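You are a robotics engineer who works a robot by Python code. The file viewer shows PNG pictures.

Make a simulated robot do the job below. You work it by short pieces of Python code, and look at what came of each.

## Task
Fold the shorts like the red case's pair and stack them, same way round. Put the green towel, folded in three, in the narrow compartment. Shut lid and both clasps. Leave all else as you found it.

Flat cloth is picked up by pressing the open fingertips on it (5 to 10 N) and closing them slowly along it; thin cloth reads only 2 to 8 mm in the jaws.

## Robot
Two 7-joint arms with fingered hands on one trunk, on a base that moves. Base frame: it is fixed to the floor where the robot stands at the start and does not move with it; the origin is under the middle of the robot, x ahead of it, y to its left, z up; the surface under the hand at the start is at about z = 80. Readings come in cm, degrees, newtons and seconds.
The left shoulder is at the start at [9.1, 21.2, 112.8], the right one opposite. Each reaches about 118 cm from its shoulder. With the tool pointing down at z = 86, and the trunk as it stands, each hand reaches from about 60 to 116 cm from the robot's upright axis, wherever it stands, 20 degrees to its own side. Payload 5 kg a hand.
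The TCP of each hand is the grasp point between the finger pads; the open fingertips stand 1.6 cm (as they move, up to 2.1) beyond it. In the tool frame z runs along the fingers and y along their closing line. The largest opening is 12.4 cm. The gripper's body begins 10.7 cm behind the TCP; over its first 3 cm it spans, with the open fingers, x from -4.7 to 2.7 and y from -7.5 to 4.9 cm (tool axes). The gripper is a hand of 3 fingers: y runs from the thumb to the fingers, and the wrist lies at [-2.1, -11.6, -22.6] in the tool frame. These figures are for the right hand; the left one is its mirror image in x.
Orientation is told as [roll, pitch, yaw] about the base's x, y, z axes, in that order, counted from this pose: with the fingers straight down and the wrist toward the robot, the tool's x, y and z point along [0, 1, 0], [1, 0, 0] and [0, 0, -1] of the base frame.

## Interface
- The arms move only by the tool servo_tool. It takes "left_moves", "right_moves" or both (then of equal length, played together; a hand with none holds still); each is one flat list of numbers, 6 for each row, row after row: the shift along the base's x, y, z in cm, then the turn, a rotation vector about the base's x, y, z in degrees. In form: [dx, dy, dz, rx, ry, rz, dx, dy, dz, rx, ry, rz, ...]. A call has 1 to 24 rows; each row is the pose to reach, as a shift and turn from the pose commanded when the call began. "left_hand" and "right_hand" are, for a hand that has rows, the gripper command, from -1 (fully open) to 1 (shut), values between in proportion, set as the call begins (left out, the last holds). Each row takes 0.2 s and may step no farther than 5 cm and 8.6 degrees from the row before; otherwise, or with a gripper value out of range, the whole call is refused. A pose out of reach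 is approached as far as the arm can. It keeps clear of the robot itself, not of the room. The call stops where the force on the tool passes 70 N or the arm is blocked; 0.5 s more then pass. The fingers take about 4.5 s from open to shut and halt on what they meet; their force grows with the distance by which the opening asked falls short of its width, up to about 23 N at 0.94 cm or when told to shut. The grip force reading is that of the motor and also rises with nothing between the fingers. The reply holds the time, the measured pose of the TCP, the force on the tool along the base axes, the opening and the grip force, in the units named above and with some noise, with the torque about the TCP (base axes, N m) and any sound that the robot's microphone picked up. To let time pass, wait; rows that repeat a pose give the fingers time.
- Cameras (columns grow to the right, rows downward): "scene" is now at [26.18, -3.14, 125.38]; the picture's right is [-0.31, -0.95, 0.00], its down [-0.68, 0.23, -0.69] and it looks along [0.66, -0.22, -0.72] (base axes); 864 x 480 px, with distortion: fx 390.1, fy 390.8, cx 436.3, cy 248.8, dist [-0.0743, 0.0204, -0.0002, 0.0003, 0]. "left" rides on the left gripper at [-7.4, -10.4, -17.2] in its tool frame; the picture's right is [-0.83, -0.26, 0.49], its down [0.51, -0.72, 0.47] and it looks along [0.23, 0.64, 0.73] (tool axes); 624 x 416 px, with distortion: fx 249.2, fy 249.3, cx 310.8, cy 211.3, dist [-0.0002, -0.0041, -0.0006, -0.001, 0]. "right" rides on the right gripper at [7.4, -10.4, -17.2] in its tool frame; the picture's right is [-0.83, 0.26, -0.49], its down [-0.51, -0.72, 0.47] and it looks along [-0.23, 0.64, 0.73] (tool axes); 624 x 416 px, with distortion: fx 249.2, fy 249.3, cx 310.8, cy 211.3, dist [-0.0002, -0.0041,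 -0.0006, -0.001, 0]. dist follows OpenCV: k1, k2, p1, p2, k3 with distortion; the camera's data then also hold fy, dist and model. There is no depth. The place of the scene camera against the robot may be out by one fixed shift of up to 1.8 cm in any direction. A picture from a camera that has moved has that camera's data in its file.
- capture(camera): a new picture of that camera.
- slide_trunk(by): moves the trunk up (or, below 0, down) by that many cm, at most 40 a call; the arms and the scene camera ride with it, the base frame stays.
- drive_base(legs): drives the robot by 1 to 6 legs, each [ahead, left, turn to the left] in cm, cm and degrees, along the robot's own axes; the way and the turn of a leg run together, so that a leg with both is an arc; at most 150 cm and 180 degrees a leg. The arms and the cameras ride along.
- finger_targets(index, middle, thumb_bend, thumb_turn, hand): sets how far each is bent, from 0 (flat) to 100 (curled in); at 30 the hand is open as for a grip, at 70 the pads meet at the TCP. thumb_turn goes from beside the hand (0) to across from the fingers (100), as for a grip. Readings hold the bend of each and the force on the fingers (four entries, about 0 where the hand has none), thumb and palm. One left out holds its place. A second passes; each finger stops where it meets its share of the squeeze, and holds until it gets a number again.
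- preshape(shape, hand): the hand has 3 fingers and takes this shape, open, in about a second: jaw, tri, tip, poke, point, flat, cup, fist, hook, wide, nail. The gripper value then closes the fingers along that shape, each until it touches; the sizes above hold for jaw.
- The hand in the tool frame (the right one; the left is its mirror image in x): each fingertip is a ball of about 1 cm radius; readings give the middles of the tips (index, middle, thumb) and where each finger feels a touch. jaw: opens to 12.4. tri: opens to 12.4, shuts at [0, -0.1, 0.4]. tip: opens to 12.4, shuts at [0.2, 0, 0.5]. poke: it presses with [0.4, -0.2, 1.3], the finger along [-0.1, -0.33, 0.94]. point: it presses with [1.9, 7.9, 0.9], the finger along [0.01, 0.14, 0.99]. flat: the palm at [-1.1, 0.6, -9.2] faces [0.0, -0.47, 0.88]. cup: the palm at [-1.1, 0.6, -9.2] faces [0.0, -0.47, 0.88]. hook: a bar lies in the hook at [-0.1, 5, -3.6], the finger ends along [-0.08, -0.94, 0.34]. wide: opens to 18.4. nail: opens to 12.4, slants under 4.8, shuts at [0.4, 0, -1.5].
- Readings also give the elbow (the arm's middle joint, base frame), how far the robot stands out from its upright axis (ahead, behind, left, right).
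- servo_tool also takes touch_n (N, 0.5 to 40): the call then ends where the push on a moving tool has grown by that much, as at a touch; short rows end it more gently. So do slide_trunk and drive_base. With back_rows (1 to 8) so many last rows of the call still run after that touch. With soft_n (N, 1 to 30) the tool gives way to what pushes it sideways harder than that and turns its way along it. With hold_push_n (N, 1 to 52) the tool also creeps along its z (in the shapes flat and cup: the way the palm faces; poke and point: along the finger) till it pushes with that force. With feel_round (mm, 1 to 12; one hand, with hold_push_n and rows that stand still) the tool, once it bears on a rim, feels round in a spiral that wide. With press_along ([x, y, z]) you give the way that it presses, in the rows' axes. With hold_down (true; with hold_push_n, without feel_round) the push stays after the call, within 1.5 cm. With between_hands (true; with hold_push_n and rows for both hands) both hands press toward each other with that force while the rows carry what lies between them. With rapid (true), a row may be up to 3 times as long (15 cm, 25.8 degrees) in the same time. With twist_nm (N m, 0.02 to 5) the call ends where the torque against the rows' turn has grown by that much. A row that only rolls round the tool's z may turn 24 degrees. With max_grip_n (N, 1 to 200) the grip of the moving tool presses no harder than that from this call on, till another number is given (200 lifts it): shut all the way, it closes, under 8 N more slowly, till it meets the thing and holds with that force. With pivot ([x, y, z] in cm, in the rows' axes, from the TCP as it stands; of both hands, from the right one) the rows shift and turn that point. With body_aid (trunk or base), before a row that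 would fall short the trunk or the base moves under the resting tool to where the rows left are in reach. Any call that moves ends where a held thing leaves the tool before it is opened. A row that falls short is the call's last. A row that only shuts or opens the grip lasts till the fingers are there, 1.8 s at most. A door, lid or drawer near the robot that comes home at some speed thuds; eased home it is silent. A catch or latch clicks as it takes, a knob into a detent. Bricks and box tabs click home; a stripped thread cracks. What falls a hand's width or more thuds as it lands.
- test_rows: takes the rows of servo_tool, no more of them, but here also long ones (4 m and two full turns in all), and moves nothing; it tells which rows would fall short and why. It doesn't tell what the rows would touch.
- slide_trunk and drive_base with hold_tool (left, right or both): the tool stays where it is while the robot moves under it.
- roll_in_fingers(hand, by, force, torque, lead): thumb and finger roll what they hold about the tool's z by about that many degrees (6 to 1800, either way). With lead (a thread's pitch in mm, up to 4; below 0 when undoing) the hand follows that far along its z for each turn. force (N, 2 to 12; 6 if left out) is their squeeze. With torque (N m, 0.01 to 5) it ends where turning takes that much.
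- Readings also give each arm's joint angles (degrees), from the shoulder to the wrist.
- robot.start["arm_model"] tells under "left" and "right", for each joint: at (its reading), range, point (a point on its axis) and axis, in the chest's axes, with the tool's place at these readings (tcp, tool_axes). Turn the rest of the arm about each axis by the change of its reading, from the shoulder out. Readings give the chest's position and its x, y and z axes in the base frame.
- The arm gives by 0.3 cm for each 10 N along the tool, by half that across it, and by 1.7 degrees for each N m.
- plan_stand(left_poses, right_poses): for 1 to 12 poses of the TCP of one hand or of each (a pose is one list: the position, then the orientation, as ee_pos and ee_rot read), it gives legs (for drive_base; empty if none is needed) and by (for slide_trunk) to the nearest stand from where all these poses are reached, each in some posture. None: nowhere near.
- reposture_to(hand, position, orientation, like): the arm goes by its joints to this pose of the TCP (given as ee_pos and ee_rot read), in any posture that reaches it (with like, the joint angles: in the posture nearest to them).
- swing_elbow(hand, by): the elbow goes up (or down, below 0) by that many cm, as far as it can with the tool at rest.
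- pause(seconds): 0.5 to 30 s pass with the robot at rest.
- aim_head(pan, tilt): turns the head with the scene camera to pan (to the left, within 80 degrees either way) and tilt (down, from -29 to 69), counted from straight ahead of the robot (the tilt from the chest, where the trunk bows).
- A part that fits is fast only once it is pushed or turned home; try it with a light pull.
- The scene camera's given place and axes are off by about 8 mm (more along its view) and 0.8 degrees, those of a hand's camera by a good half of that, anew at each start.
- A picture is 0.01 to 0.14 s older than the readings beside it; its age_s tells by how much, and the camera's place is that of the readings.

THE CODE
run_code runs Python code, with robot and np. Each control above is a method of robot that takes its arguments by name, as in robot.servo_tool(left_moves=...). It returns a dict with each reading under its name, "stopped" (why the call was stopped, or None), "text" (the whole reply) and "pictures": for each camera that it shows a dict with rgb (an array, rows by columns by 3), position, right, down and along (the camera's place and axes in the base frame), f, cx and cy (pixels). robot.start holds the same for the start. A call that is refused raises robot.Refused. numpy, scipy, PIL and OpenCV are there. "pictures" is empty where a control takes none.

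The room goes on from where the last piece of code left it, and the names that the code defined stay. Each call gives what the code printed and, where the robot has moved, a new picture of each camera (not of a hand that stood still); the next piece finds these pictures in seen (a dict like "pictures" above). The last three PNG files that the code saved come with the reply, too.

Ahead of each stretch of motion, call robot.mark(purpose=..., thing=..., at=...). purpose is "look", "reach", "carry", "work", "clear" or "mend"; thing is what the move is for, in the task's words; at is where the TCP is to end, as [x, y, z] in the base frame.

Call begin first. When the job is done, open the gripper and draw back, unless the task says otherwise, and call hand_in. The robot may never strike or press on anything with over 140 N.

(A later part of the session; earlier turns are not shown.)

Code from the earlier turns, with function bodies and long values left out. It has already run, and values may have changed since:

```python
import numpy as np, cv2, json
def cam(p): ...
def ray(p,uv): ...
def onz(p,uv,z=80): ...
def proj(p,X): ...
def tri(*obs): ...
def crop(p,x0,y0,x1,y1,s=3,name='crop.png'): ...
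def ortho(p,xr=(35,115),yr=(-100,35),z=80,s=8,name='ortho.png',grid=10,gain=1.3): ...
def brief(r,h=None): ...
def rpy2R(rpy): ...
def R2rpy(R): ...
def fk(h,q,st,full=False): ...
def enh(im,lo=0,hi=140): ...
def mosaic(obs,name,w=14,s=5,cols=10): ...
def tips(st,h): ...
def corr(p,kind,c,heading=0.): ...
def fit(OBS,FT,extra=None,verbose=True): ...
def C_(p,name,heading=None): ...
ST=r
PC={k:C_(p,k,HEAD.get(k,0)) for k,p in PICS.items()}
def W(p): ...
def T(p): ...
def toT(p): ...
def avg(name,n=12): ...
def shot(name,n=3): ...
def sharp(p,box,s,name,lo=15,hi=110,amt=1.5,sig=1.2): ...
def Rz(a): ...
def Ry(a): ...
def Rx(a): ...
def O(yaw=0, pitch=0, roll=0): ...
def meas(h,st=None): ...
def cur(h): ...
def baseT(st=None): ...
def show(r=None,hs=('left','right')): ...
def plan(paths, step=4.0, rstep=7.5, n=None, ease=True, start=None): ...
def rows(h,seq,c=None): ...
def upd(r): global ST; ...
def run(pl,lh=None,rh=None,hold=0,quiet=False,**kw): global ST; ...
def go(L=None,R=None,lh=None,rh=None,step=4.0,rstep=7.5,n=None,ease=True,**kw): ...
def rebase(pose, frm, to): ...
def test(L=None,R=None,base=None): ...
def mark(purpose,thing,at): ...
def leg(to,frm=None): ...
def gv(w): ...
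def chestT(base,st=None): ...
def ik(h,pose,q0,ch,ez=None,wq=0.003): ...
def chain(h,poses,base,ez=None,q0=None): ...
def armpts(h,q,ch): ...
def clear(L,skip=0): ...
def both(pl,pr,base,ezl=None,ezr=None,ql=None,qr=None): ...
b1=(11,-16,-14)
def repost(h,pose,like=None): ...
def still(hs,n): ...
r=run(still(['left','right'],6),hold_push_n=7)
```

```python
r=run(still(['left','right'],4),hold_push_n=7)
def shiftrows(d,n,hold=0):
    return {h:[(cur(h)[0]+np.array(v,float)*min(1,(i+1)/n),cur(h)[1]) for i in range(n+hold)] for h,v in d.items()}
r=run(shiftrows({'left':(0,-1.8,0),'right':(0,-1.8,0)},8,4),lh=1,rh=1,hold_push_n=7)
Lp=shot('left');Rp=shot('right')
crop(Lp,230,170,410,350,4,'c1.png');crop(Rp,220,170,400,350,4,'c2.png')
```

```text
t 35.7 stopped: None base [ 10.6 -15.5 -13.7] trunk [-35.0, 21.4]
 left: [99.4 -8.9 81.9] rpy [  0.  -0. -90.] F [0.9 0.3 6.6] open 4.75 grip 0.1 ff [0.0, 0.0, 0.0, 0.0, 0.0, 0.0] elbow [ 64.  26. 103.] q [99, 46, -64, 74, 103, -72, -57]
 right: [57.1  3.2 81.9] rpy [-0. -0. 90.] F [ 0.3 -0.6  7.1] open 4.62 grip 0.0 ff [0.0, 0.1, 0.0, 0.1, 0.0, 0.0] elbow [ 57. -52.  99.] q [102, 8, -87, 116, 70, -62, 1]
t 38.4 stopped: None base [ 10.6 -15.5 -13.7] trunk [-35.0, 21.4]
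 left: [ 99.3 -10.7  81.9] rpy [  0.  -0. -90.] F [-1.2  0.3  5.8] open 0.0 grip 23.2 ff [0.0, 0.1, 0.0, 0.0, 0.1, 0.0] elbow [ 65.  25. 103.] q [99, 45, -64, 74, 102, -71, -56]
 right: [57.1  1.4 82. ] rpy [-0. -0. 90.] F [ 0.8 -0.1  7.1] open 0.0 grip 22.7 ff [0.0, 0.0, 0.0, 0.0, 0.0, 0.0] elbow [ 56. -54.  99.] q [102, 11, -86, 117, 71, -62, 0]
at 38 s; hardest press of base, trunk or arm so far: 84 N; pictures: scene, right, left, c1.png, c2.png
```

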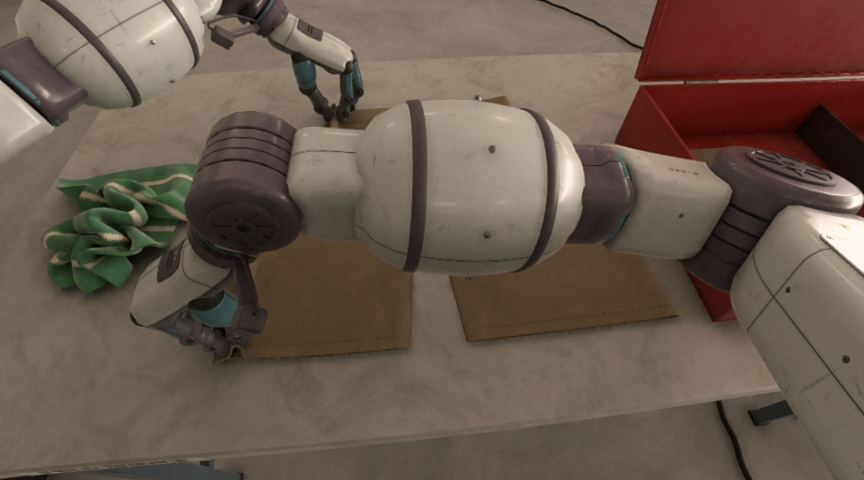

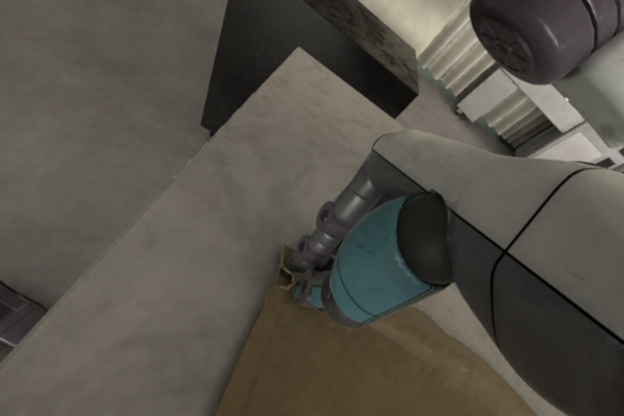

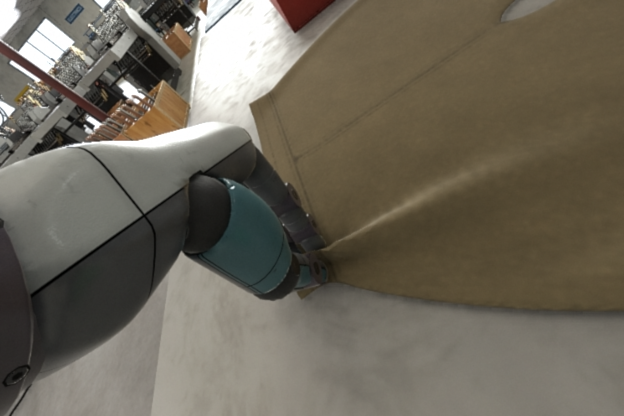

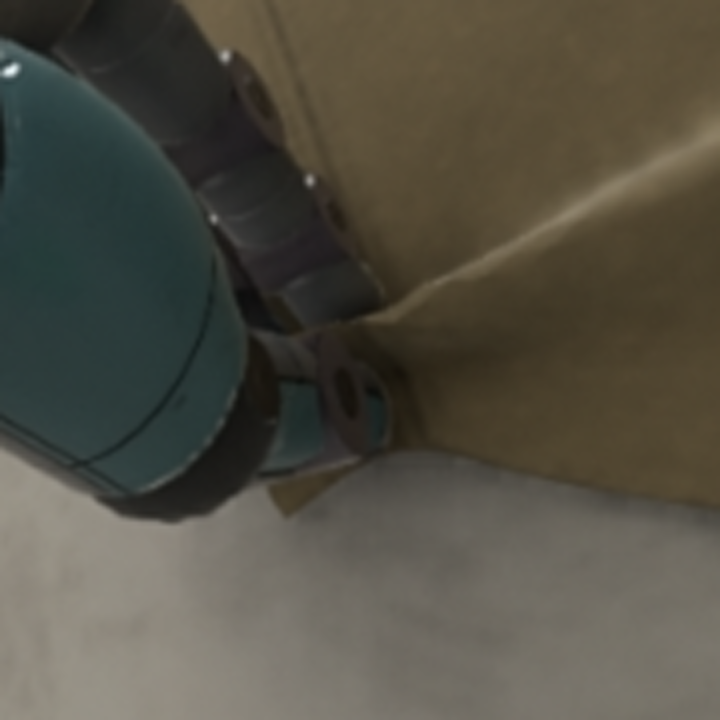

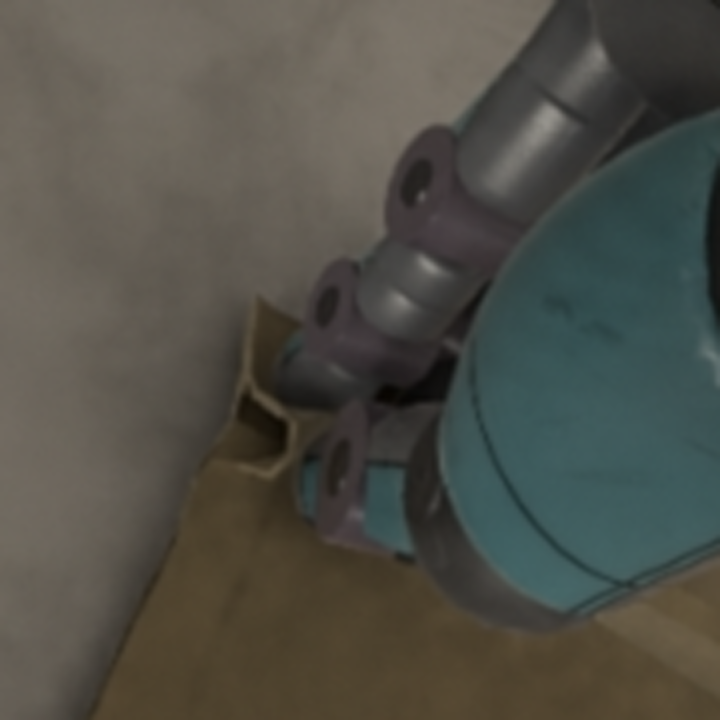

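```python
mark('work','shorts, lengthwise fold',[57.1,-7,95])
r=go(L=[([99.3,-11.2,85],O(-90)),([99.3,-14,89],O(-90,0,2))],R=[([57.1,0.3,87],O(90)),([57.1,-6,95],O(90))],step=2.0)
Lp=shot('left');Rp=shot('right')
```

```text
t 40.7 stopped: None base [ 10.6 -15.5 -13.7] trunk [-35.0, 21.4]
 left: [ 99.5 -13.9  88.6] rpy [  0.   2. -90.] F [-1.1  0.7 -0.3] open 0.0 grip 22.7 ff [0.1, 0.0, 0.0, 0.1, 0.0, 0.0] elbow [ 67.  23. 105.] q [104, 42, -64, 74, 99, -76, -50]
 right: [57.2 -6.  94.6] rpy [ 0.  0. 90.] F [ 0.6 -0.1 -1.2] open 0.0 grip 22.6 ff [0.0, 0.0, 0.1, 0.0, 0.0, 0.0] elbow [ 56. -60. 106.] q [109, 18, -76, 124, 85, -69, 0]
at 41 s; hardest press of base, trunk or arm so far: 84 N; pictures: scene, right, left
```

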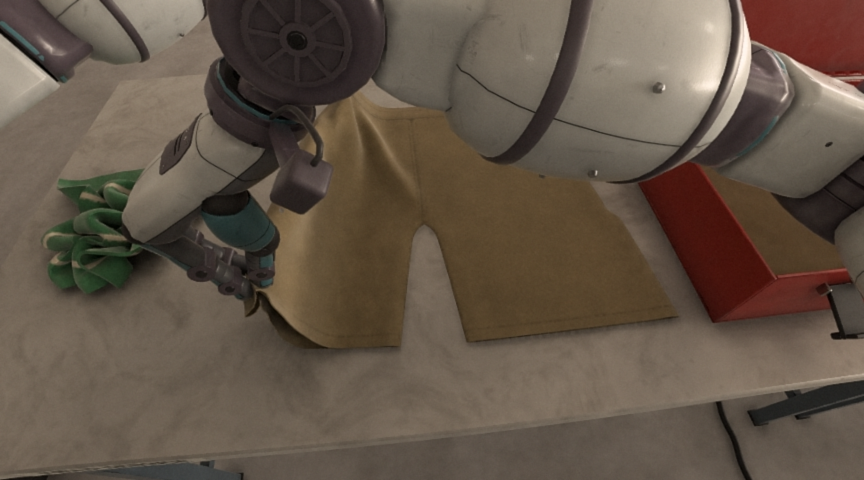

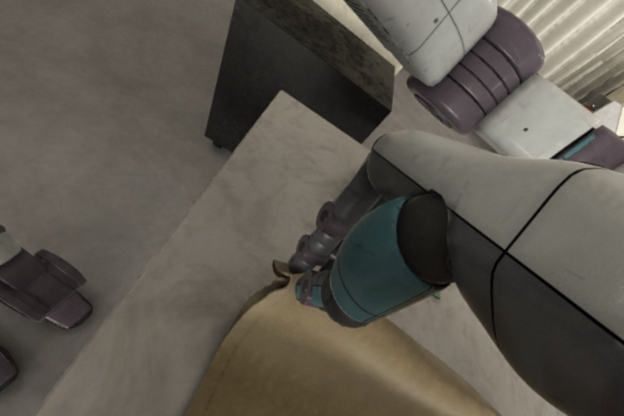

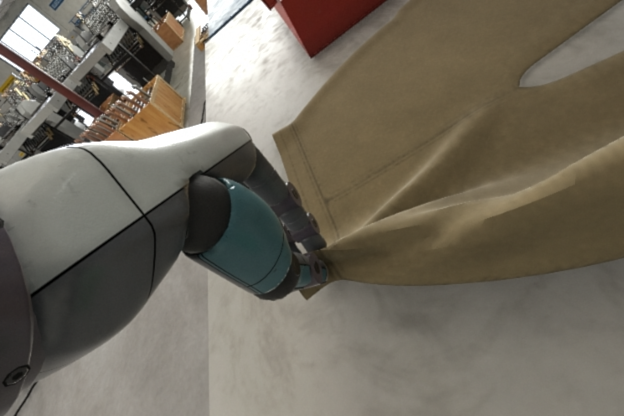

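```python
Lw=[([99.3,-19,92.5],O(-90,0,6)),([99.3,-24.6,93.5],O(-90,0,12)),([99.3,-31,91.5],O(-90,0,18)),([99.3,-35.5,87.5],O(-90,0,22))]
Rw=[([57.3,-14,102],O(90)),([57.3,-24.6,104.5],O(90)),([57.3,-37,101],O(90)),([57.3,-46.5,91.5],O(90))]
test(L=Lw,R=Rw)
mark('work','shorts, lengthwise fold',[57.3,-49.5,83.5])
r=go(L=Lw,R=Rw,step=3.0)
```

```text
every row is in reach
t 44.7 stopped: None base [ 10.6 -15.5 -13.7] trunk [-35.0, 21.4]
 left: [ 99.4 -35.4  87.2] rpy [ -0.  22. -90.] F [-1.9  0.1  0.3] open 0.0 grip 22.9 ff [0.1, 0.0, 0.1, 0.0, 0.0, 0.0] elbow [ 72.  -0. 110.] q [114, 14, -77, 54, 86, -82, -38]
 right: [ 57.4 -46.5  91.2] rpy [ 0.  0. 90.] F [ 2.   0.3 -0.8] open 0.0 grip 22.8 ff [0.0, 0.1, 0.0, 0.0, 0.1, 0.0] elbow [ 25. -84. 106.] q [94, 65, -59, 124, 110, -76, -49]
at 45 s; hardest press of base, trunk or arm so far: 84 N; pictures: scene, right, left
```

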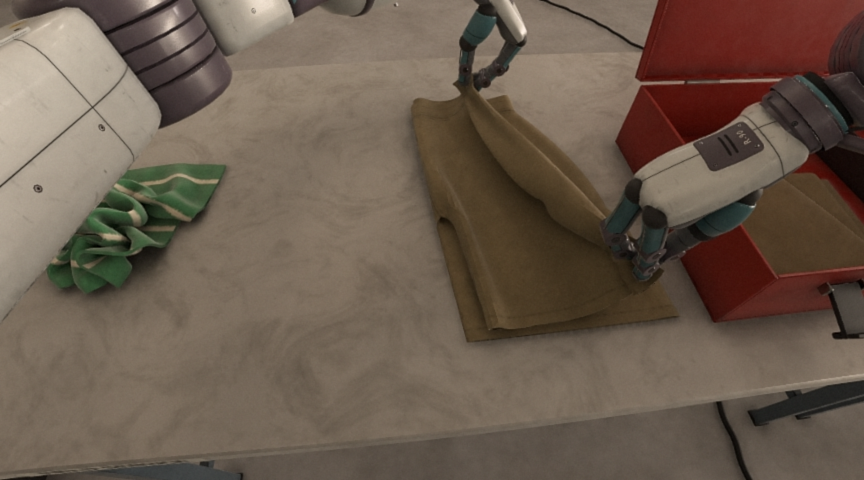

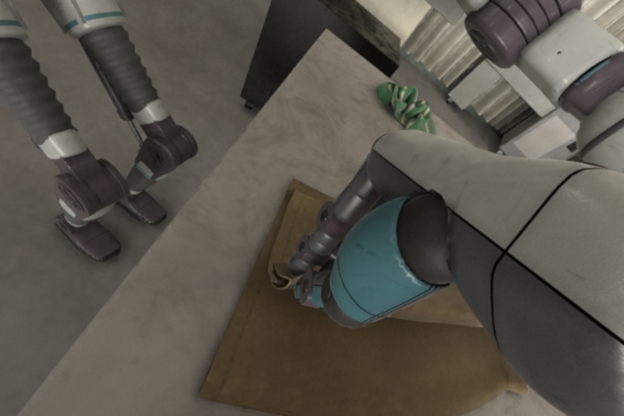

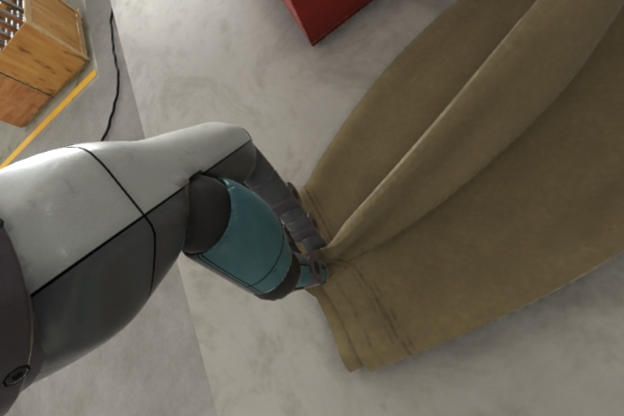

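```python
Sp=shot('scene',6);Lp=shot('left');Rp=shot('right')
ortho(Sp,xr=(48,110),yr=(-65,-15),z=80.8,s=16,name='o1.png',grid=5,gain=1.8)
crop(Sp,390,60,700,360,4,'c1.png')
ortho(Lp,xr=(70,110),yr=(-60,-15),z=81,s=16,name='o2.png',grid=5,gain=1.6)
```

```text
at 45 s; hardest press of base, trunk or arm so far: 84 N; pictures: o1.png, c1.png, o2.png
```

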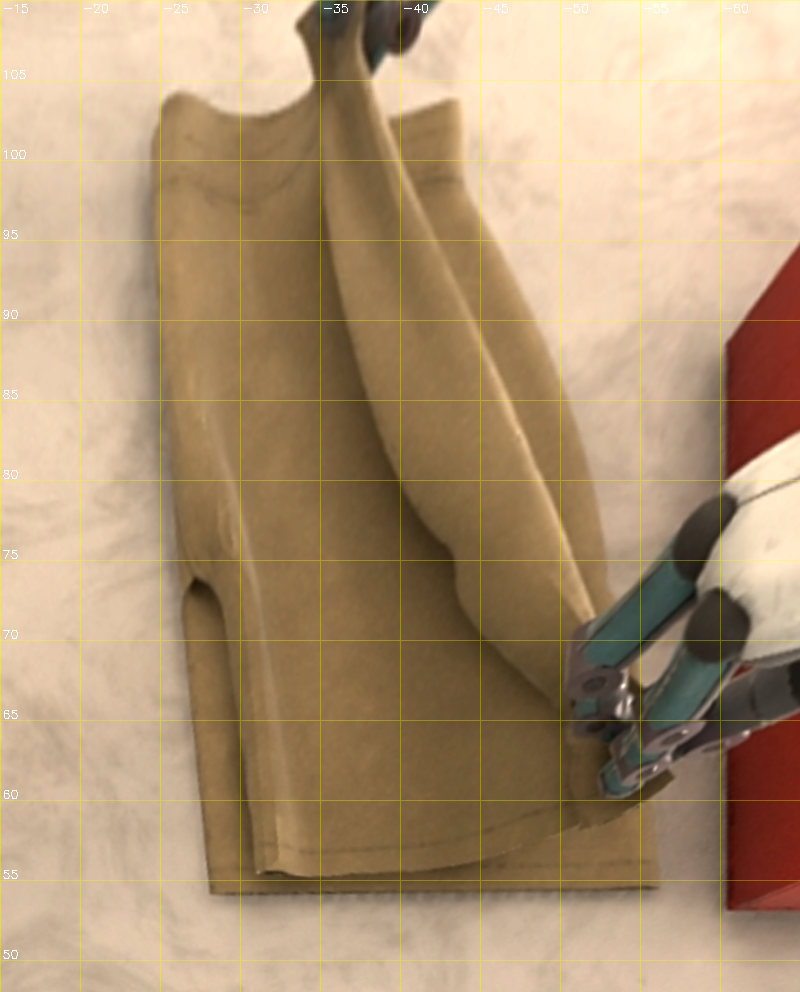

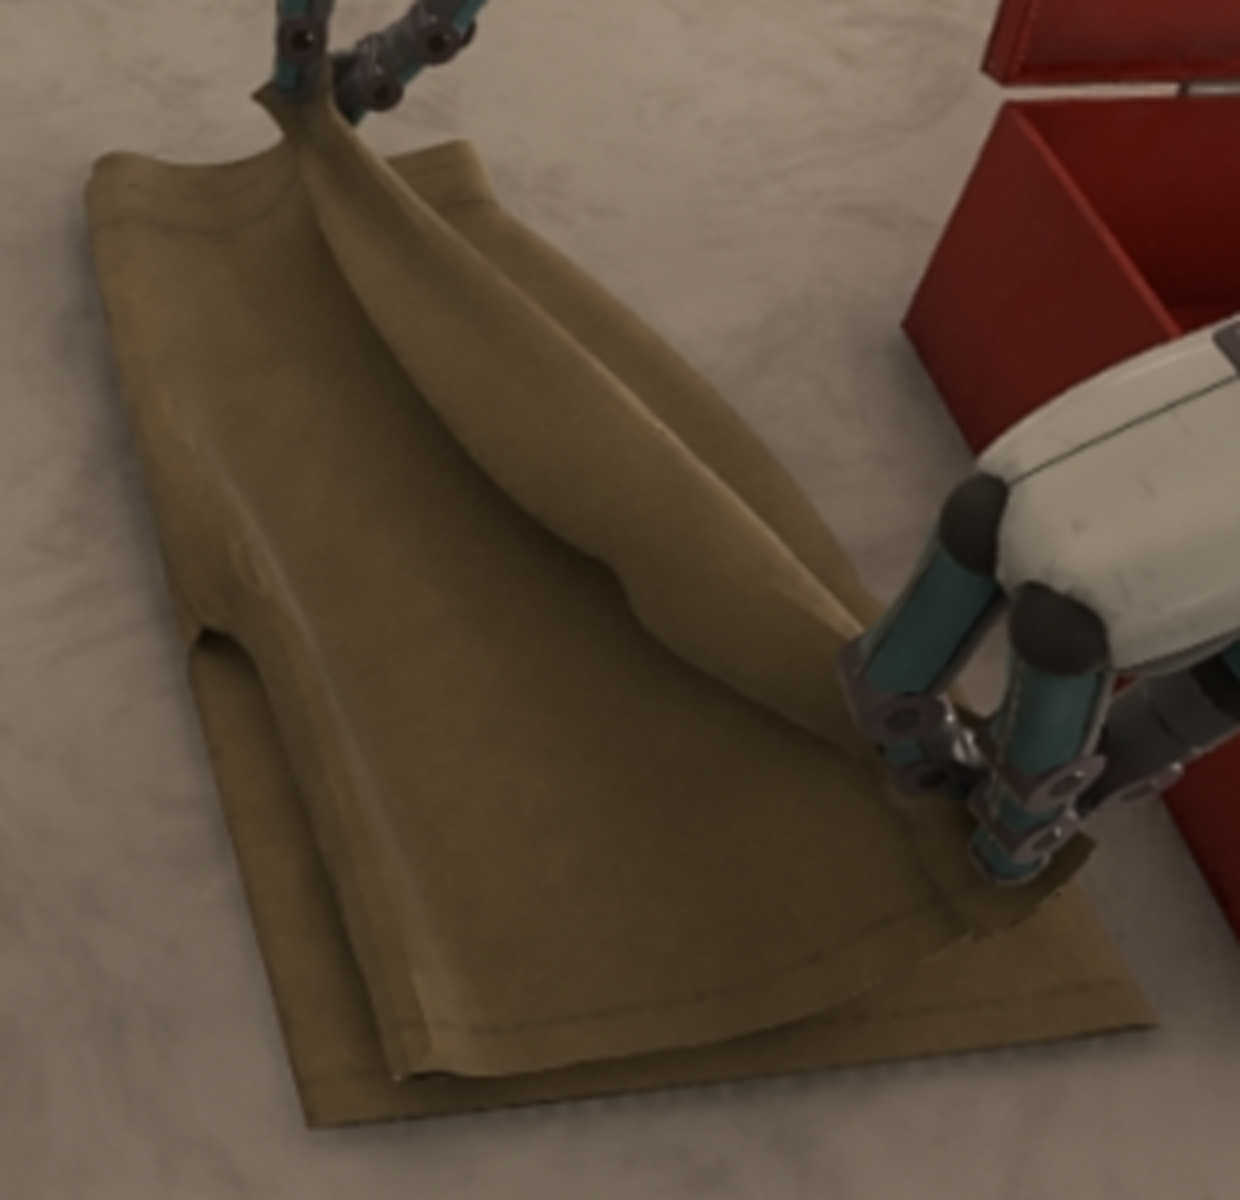

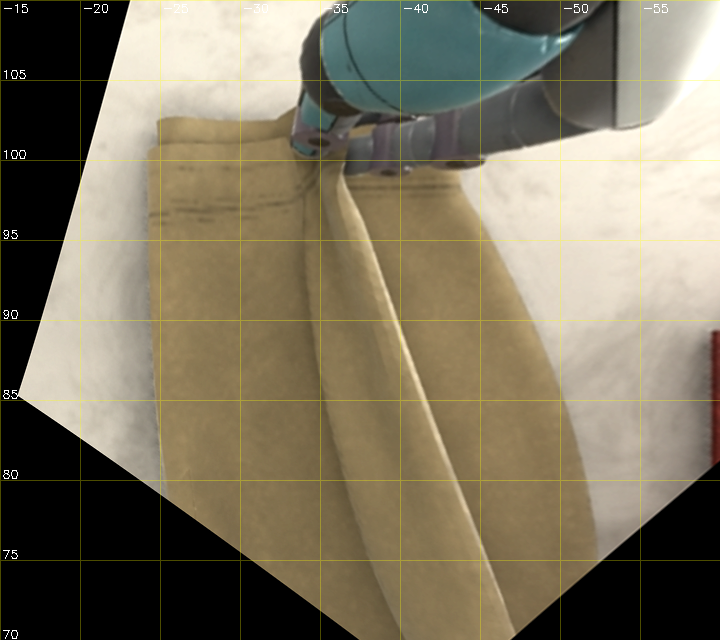

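```python
r=go(L=[([99.9,-37.6,84.2],O(-90,0,26))],R=[([56.9,-48.8,83.6],O(90))],step=2.0)
mark('clear','shorts',[57,-54,92])
r=go(L=[([99.9,-39.2,84.4],O(-90,0,26))],R=[([56.9,-50.3,83.6],O(90,0,-3))],lh=gv(3.6),rh=gv(3.6),n=7,ease=False)
r=go(L=[([99.9,-42.5,85.0],O(-90,0,18)),([98.5,-44.5,88],O(-90,0,8)),([95,-42,95],O(-85))],R=[([56.9,-52.8,84.4],O(90,0,-8)),([56.9,-55,87.5],O(90,0,-10)),([57,-54,96],O(85,0,-5))],step=2.0)
Sp=shot('scene',6)
ortho(Sp,xr=(48,110),yr=(-65,-15),z=80.8,s=16,name='o1.png',grid=5,gain=1.8)
crop(Sp,390,60,700,360,4,'c1.png')
```

```text
t 46.5 stopped: None base [ 10.6 -15.5 -13.7] trunk [-35.0, 21.4]
 left: [100.  -37.7  83.8] rpy [ -0.  26. -90.] F [-3.4 -0.6  0.3] open 0.0 grip 22.9 ff [0.1, 0.0, 0.0, 0.0, 0.0, 0.0] elbow [ 71.  -6. 109.] q [114, 8, -78, 45, 84, -82, -40]
 right: [ 57.  -48.8  83.3] rpy [ 0.  0. 90.] F [2.7 0.4 1.2] open 0.0 grip 22.9 ff [0.0, 0.0, 0.1, 0.0, 0.1, 0.0] elbow [ 22. -84. 105.] q [87, 67, -62, 122, 106, -71, -57]
t 48.2 stopped: None base [ 10.6 -15.5 -13.7] trunk [-35.0, 21.4]
 left: [100.1 -39.1  84. ] rpy [ -0.  26. -90.] F [-0.1  0.4  0.4] open 3.69 grip 0.0 ff [0.1, 0.0, 0.1, 0.0, 0.0, 0.0] elbow [ 71.  -8. 109.] q [114, 5, -78, 42, 84, -83, -41]
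 right: [ 57.  -50.3  83.3] rpy [ 0.  3. 90.] F [ 0.4  0.  -0.3] open 3.67 grip 0.1 ff [0.0, 0.0, 0.0, 0.0, 0.0, 0.0] elbow [ 22. -84. 105.] q [88, 68, -62, 122, 105, -73, -56]
t 50.6 stopped: None base [ 10.6 -15.5 -13.7] trunk [-35.0, 21.4]
 left: [ 95.1 -41.9  94.6] rpy [ -0.   0. -85.] F [-0.3  0.8 -0.2] open 3.69 grip 0.1 ff [0.1, 0.1, 0.0, 0.0, 0.1, 0.0] elbow [ 72.   5. 108.] q [112, 21, -69, 70, 90, -70, -26]
 right: [ 57.1 -54.   95.7] rpy [-0.  5. 85.] F [ 0.1 -0.2 -0.5] open 3.64 grip 0.0 ff [0.1, 0.0, 0.0, 0.1, 0.0, 0.0] elbow [ 21. -85. 110.] q [99, 71, -58, 122, 112, -81, -49]
at 51 s; hardest press of base, trunk or arm so far: 84 N; pictures: scene, right, left, o1.png, c1.png
```

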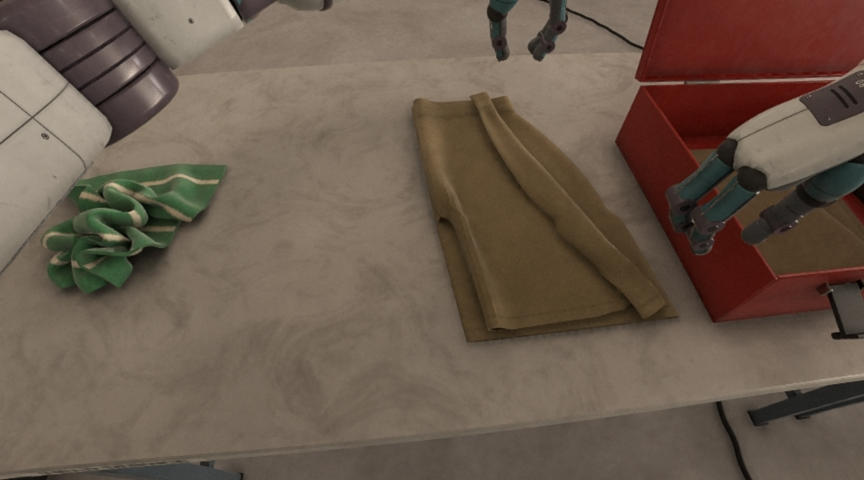

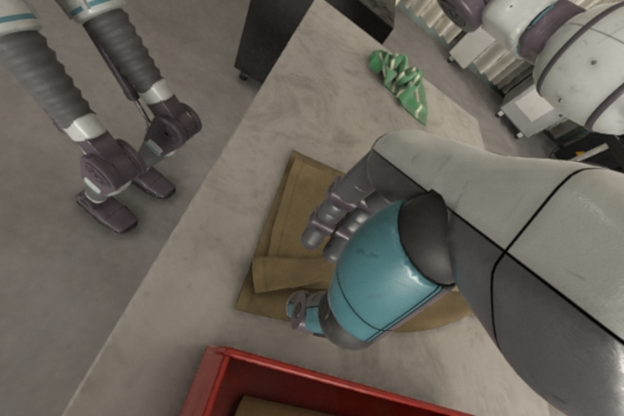

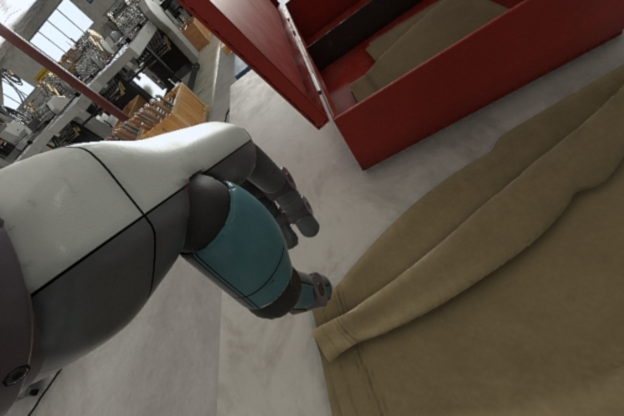

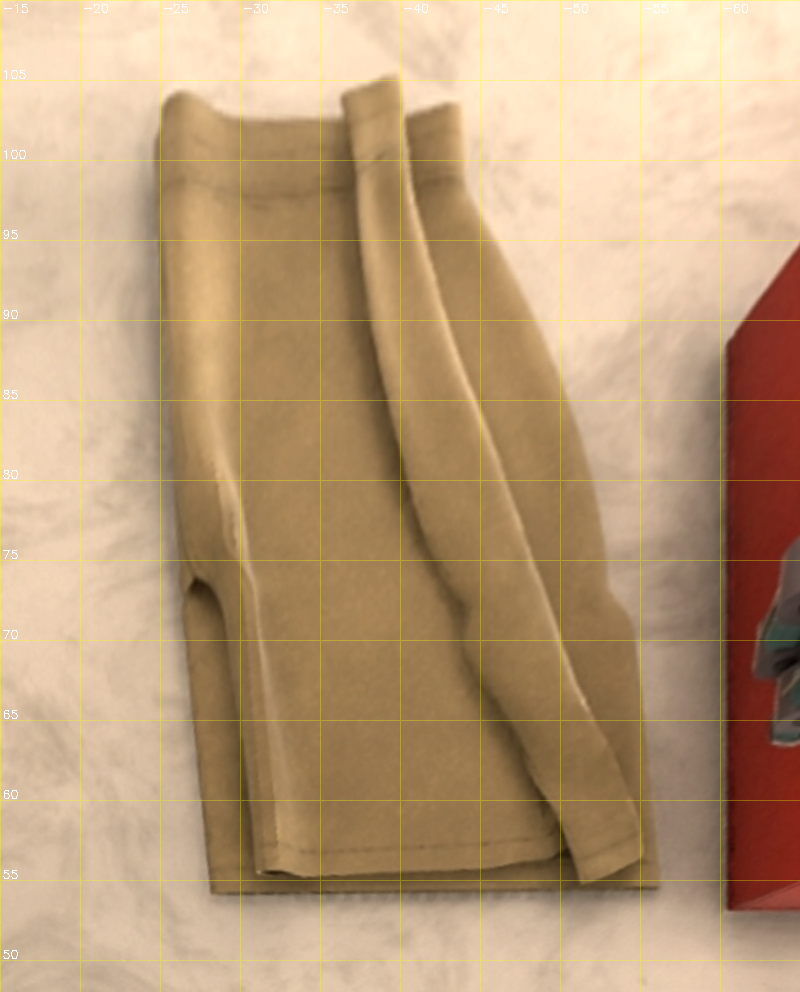

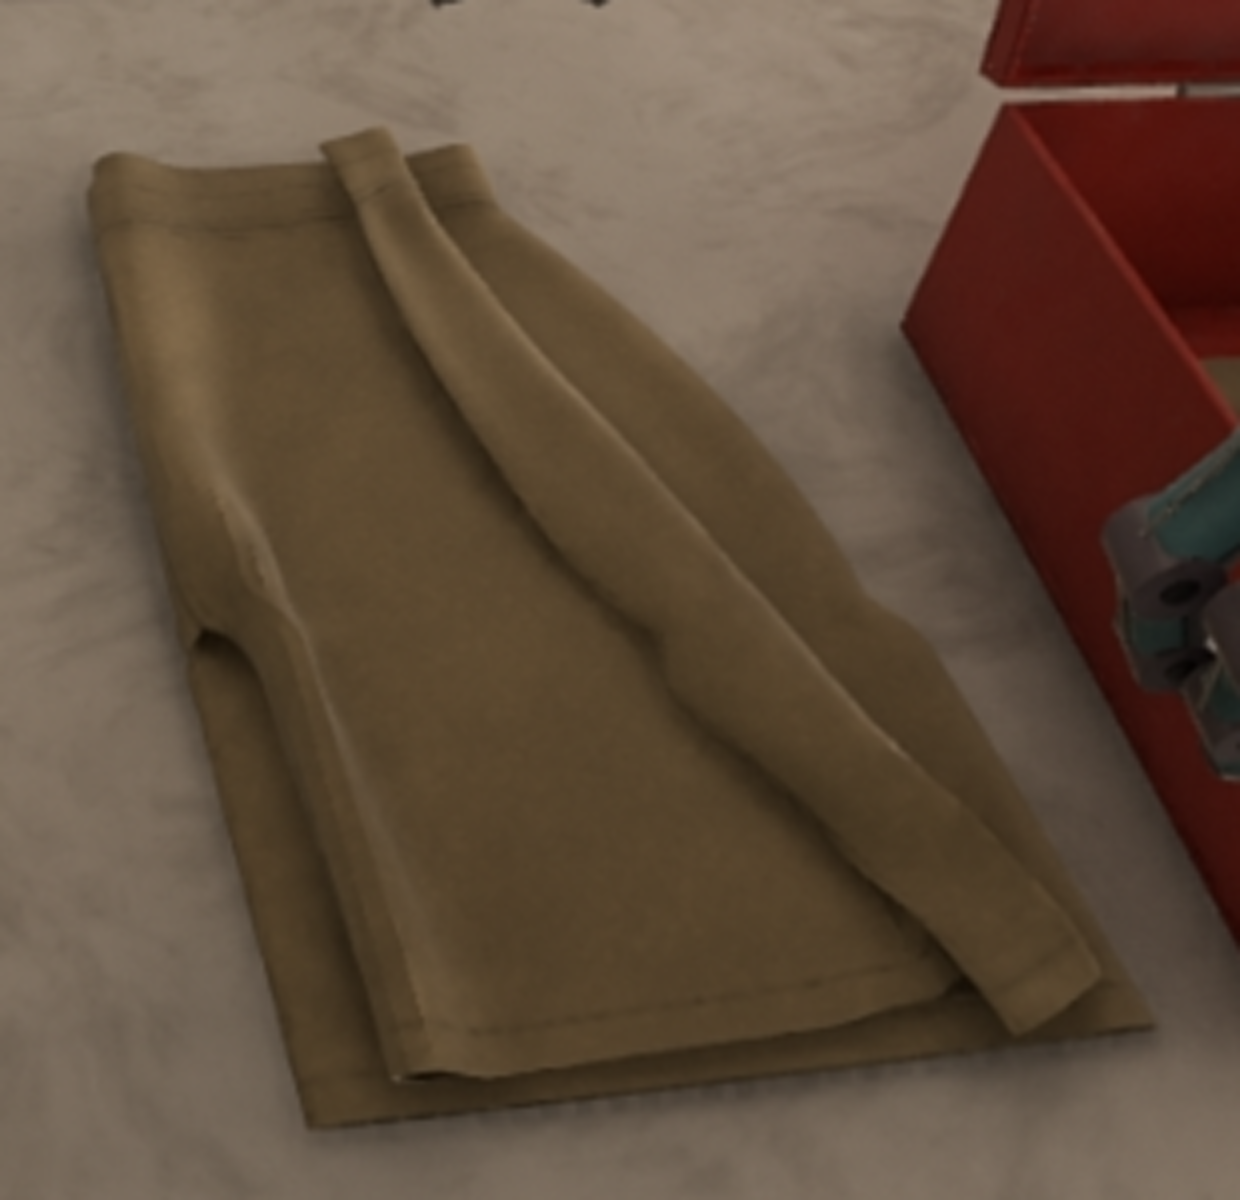

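```python
Lw=[([88,-28,96],O(-45)),([78,-14,93],O(0))]
Rw=[([68,-44,95],O(50)),([77,-37,86],O(18))]
both(Lw,Rw,baseT())
test(L=Lw,R=Rw)
mark('mend','shorts, turned-back side seam',[77,-37.5,83])
r=go(L=Lw,R=Rw,lh=gv(6),rh=-1,n=16)
print(T(tips(ST,'right')).round(1).tolist())
```

```text
err 0.0 0.0 gap 14.3 L [105  41 -64 106  63 -75  30] [ 67.  22. 106.] R [ 99  58 -59 122  88 -68  -4] [ 30. -83. 106.] {'table': 18.8, 'case': 13.9, 'lid': 19.7, 'slab': 18.8}
 err 0.0 0.0 gap 8.0 L [  98   52  -62  131   46 -101   79] [ 62.  31. 104.] R [ 92  43 -63 119  51 -75  36] [ 39. -76.  98.] {'table': 12.1, 'case': 3.7, 'lid': 20.6, 'slab': 9.8}
every row is in reach
t 54.3 stopped: None base [ 10.6 -15.5 -13.7] trunk [-35.0, 21.4]
 left: [ 78.1 -13.9  92.6] rpy [-0. -0. -0.] F [-0.6  0.9  0.2] open 5.92 grip 0.0 ff [0.0, 0.0, 0.0, 0.0, 0.0, 0.0] elbow [ 62.  32. 108.] q [106, 55, -72, 131, 48, -96, 83]
 right: [ 77.1 -37.   85.6] rpy [ 0.  0. 18.] F [-0.2 -0.3 -0.6] open 11.86 grip 0.0 ff [0.0, 0.0, 0.1, 0.0, 0.0, 0.1] elbow [ 39. -76. 101.] q [97, 44, -69, 118, 53, -71, 39]
[[83.6, -34.0, 85.2], [84.4, -36.3, 85.0], [70.1, -39.2, 85.5]]
at 54 s; hardest press of base, trunk or arm so far: 84 N; pictures: scene, right, left
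```

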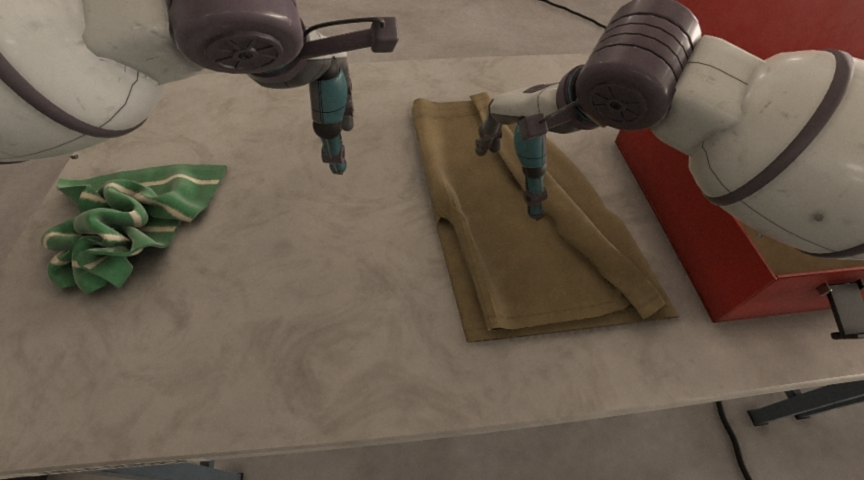

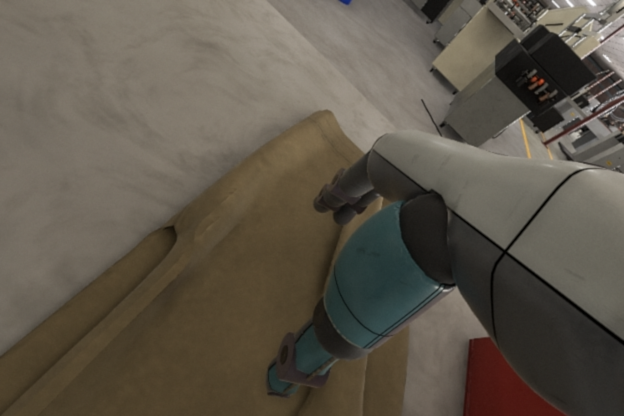

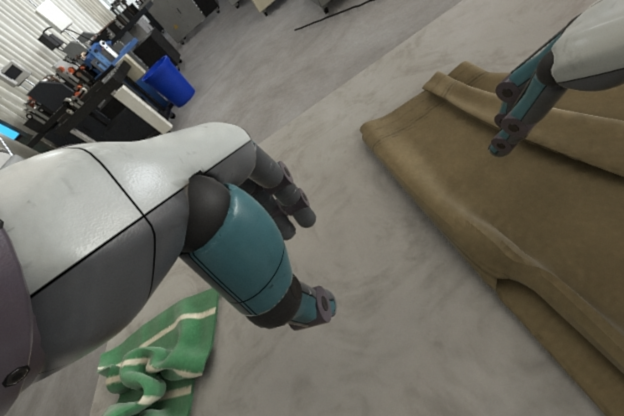

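```python
def cur(h): return meas(h)
mark('mend','shorts, turned-back side seam',[75,-53,86])
r=upd(robot.swing_elbow(hand='right',by=8));show(r,('right',))
Q=O(18,-1.2)
r=go(R=[([77,-37.3,83.4],Q),([77,-38.5,82.6],Q),([76.5,-44,82.5],Q),([76,-50,82.5],Q),([75.6,-53,83.3],Q),([75.5,-54,87.5],Q)],step=1.5)
Sp=shot('scene',6)
ortho(Sp,xr=(48,110),yr=(-65,-15),z=80.8,s=16,name='o1.png',grid=5,gain=1.8)
```

```text
t 55.5 stopped: None base [ 10.6 -15.5 -13.7] trunk [-35.0, 21.4]
 right: [ 77.  -37.   85.6] rpy [ 0.  0. 18.] F [-0.1 -0.  -0.8] open 11.86 grip 0.0 ff [0.0, 0.0, 0.0, 0.0, 0.0, 0.0] elbow [ 40. -78. 109.] q [111, 47, -86, 118, 56, -62, 46]
t 59.3 stopped: None base [ 10.6 -15.5 -13.7] trunk [-35.0, 21.4]
 right: [ 75.6 -54.   87.5] rpy [-1. -1. 18.] F [ 0.1 -0.4 -0.2] open 12.17 grip 0.1 ff [0.0, 0.0, 0.1, 0.0, 0.0, 0.0] elbow [ 28. -84. 112.] q [113, 63, -86, 116, 68, -53, 26]
at 59 s; hardest press of base, trunk or arm so far: 84 N; pictures: scene, right, o1.png
```

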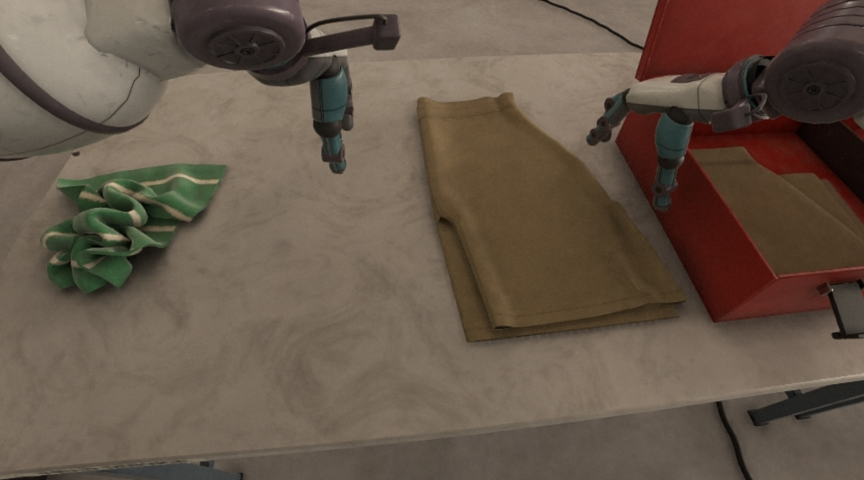

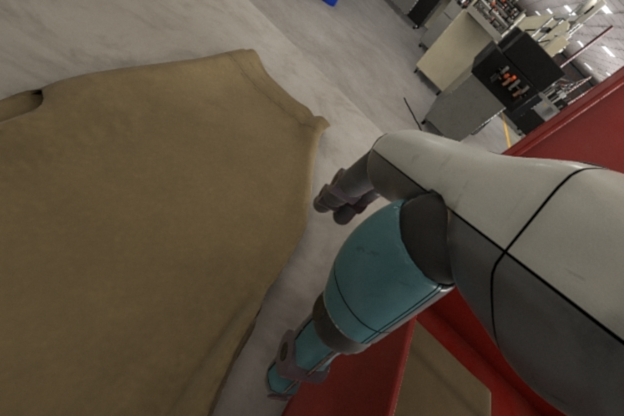

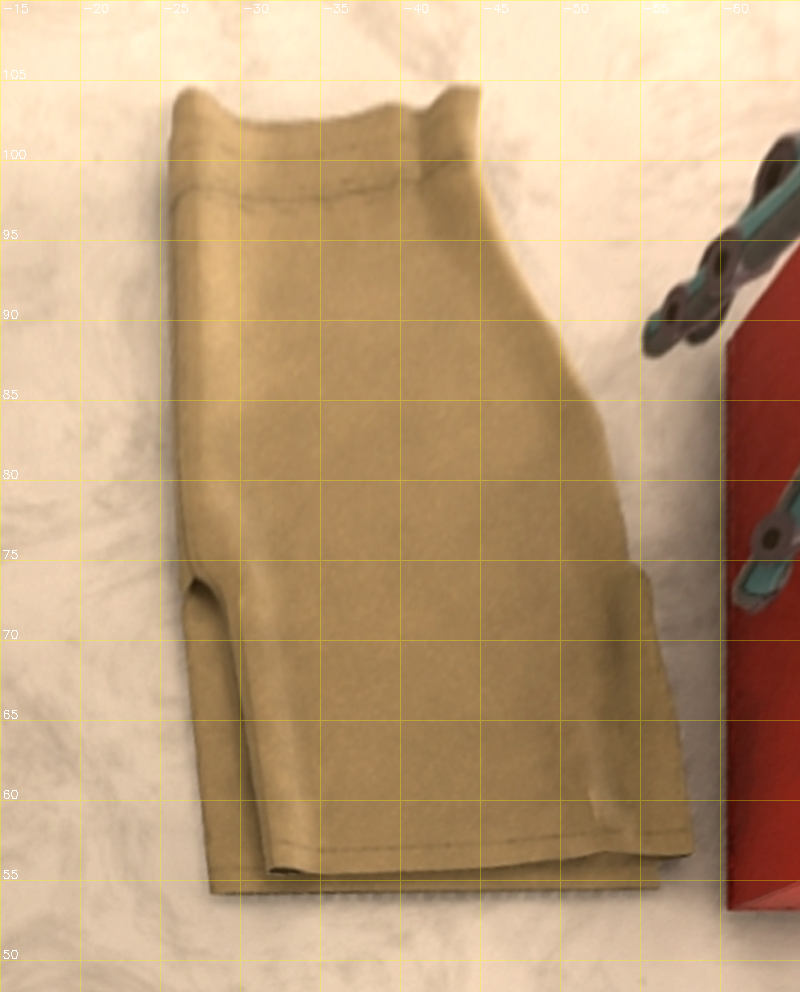

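```python
import os,glob
fs=sorted(glob.glob('/workdir/runs/start0/*'));print(len(fs),[os.path.basename(f) for f in fs][:200])
crop(Rp,235,215,355,335,7,'c2.png')
```

```text
13 ['c1.png', 'c2.png', 'c3.png', 'crop.png', 'm.png', 'm2.png', 'now.json', 'o1.png', 'o2.png', 'o3.png', 'ortho.png', 'pics', 'printed.txt']
at 59 s; hardest press of base, trunk or arm so far: 84 N; pictures: c2.png
```

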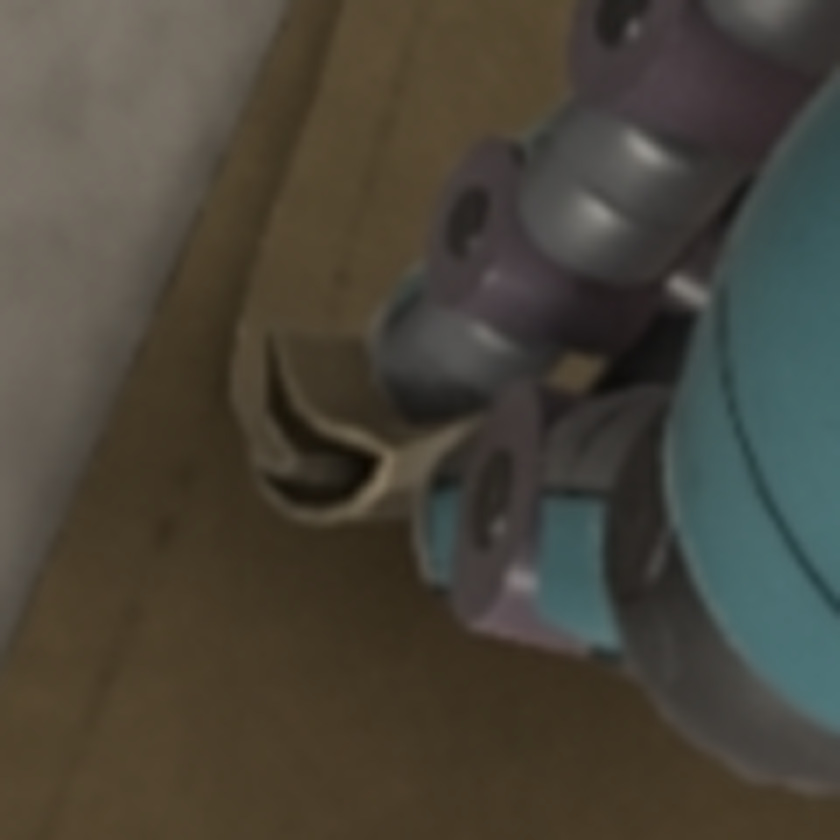

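```python
s2=toT(PC['s2']);r2=toT(PC['r2']);s1=toT(PC['s1']);l2=toT(PC['l2'])
def onv(p,uv,v):
    o,d=ray(p,uv);return (o+d*(v-o[1])/d[1]).round(1)
def onu(p,uv,u):
    o,d=ray(p,uv);return (o+d*(u-o[0])/d[0]).round(1)
print('lid right rim',onv(r2,(623,45),-120.6),onv(r2,(505,152),-120.6),onv(s2,(608,0),-120.6),onv(s2,(598,100),-120.6),onv(s1,(483,0),-120.6),onv(s1,(490,98),-120.6))
Sp=shot('scene',4)
print('lid left',onv(Sp,(641,81),-60.9),onv(Sp,(636,77),-60.9),onv(Sp,(659,0),-60.9),onv(Sp,(666,0),-60.9))
for y in (12,16):
    print(y);test(L=[([76,-26,89],O(-y/2)),([75.2,-32,84.5],O(-y,-0.8)),([75.2,-32,82.3],O(-y,-0.8)),([75.2,-32,103],O(-y))],R=[([75.4,-52,86],O(15)),([75.2,-50.4,84],O(y,-0.8)),([75.2,-50.4,82.3],O(y,-0.8)),([75.2,-50.4,103],O(y))])
```

```text
lid right rim [  98.5 -120.6  127.1] [  92.7 -120.6  109.2] [  95.2 -120.6  115.7] [  90.3 -120.6   97.7] [  95.5 -120.6  119.8] [  90.5 -120.6   92.5]
lid left [ 89.6 -60.9  92. ] [ 91.3 -60.9  91.7] [ 93.7 -60.9 102.5] [ 92.2 -60.9 103.1]
12
every row is in reach
16
every row is in reach
at 59 s; hardest press of base, trunk or arm so far: 84 N; pictures: scene
```

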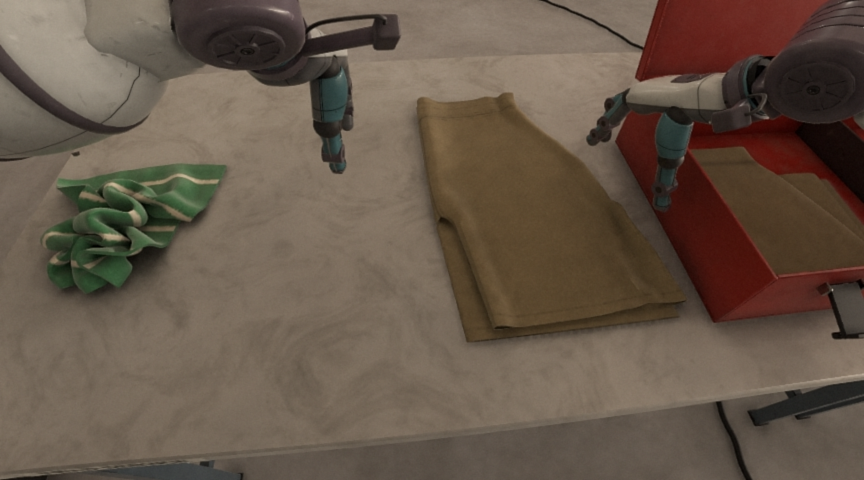

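```python
mark('reach','shorts, cross crease',[75.2,-41,82.3])
r=go(L=[([76,-28,89],O(-10)),([75.2,-32,84.2],O(-13,-0.8))],R=[([75.3,-51.5,86],O(15)),([75.2,-50.4,83.8],O(13,-0.8))],lh=gv(7.2),rh=gv(7.2),n=10)
for h in('left','right'): print(h,T(tips(ST,h)).round(1).tolist())
r=run(still(['left','right'],9),hold_push_n=10)
for h in('left','right'): print(h,T(tips(ST,h)).round(1).tolist(),T(ST[h+'_wrist_torque']).round(2))
```

```text
t 61.8 stopped: None base [ 10.6 -15.5 -13.7] trunk [-35.0, 21.4]
 left: [ 75.1 -32.1  84.2] rpy [  0.  -1. -13.] F [-0.3  0.3  0.8] open 6.98 grip 0.1 ff [0.0, 0.1, 0.0, 0.1, 0.0, 0.0] elbow [ 68.  16. 102.] q [103, 34, -81, 122, 38, -94, 83]
 right: [ 75.2 -50.4  83.8] rpy [ 0. -1. 13.] F [ 0.  -0.1 -0.5] open 7.18 grip 0.0 ff [0.1, 0.0, 0.0, 0.0, 0.0, 0.0] elbow [ 30. -83. 110.] q [111, 60, -88, 118, 58, -54, 39]
left [[79.4, -33.9, 83.8], [79.8, -31.5, 83.8], [70.5, -31.0, 83.8]]
right [[79.5, -48.6, 83.4], [79.9, -50.8, 83.4], [70.6, -51.4, 83.3]]
t 63.8 stopped: None base [ 10.6 -15.5 -13.7] trunk [-35.0, 21.4]
 left: [ 75.2 -32.1  82. ] rpy [  0.  -1. -13.] F [-0.6 -0.1  9.8] open 7.02 grip 0.0 ff [0.1, 0.0, 0.1, 0.1, 0.1, 0.0] elbow [ 68.  17. 101.] q [101, 34, -82, 121, 35, -92, 84]
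 right: [ 75.2 -50.4  82.1] rpy [ 0. -1. 13.] F [ 0.7 -1.3 10.5] open 7.23 grip 0.1 ff [0.0, 0.0, 0.0, 0.0, 0.0, 0.0] elbow [ 30. -83. 109.] q [109, 60, -88, 117, 56, -53, 40]
left [[79.4, -33.9, 81.6], [79.9, -31.5, 81.5], [70.6, -31.0, 81.7]] [-0.    0.09  0.03]
right [[79.6, -48.6, 81.7], [80.1, -50.9, 81.9], [70.7, -51.4, 81.6]] [ 0.08 -0.    0.02]
at 64 s; hardest press of base, trunk or arm so far: 84 N; pictures: scene, right, left
```

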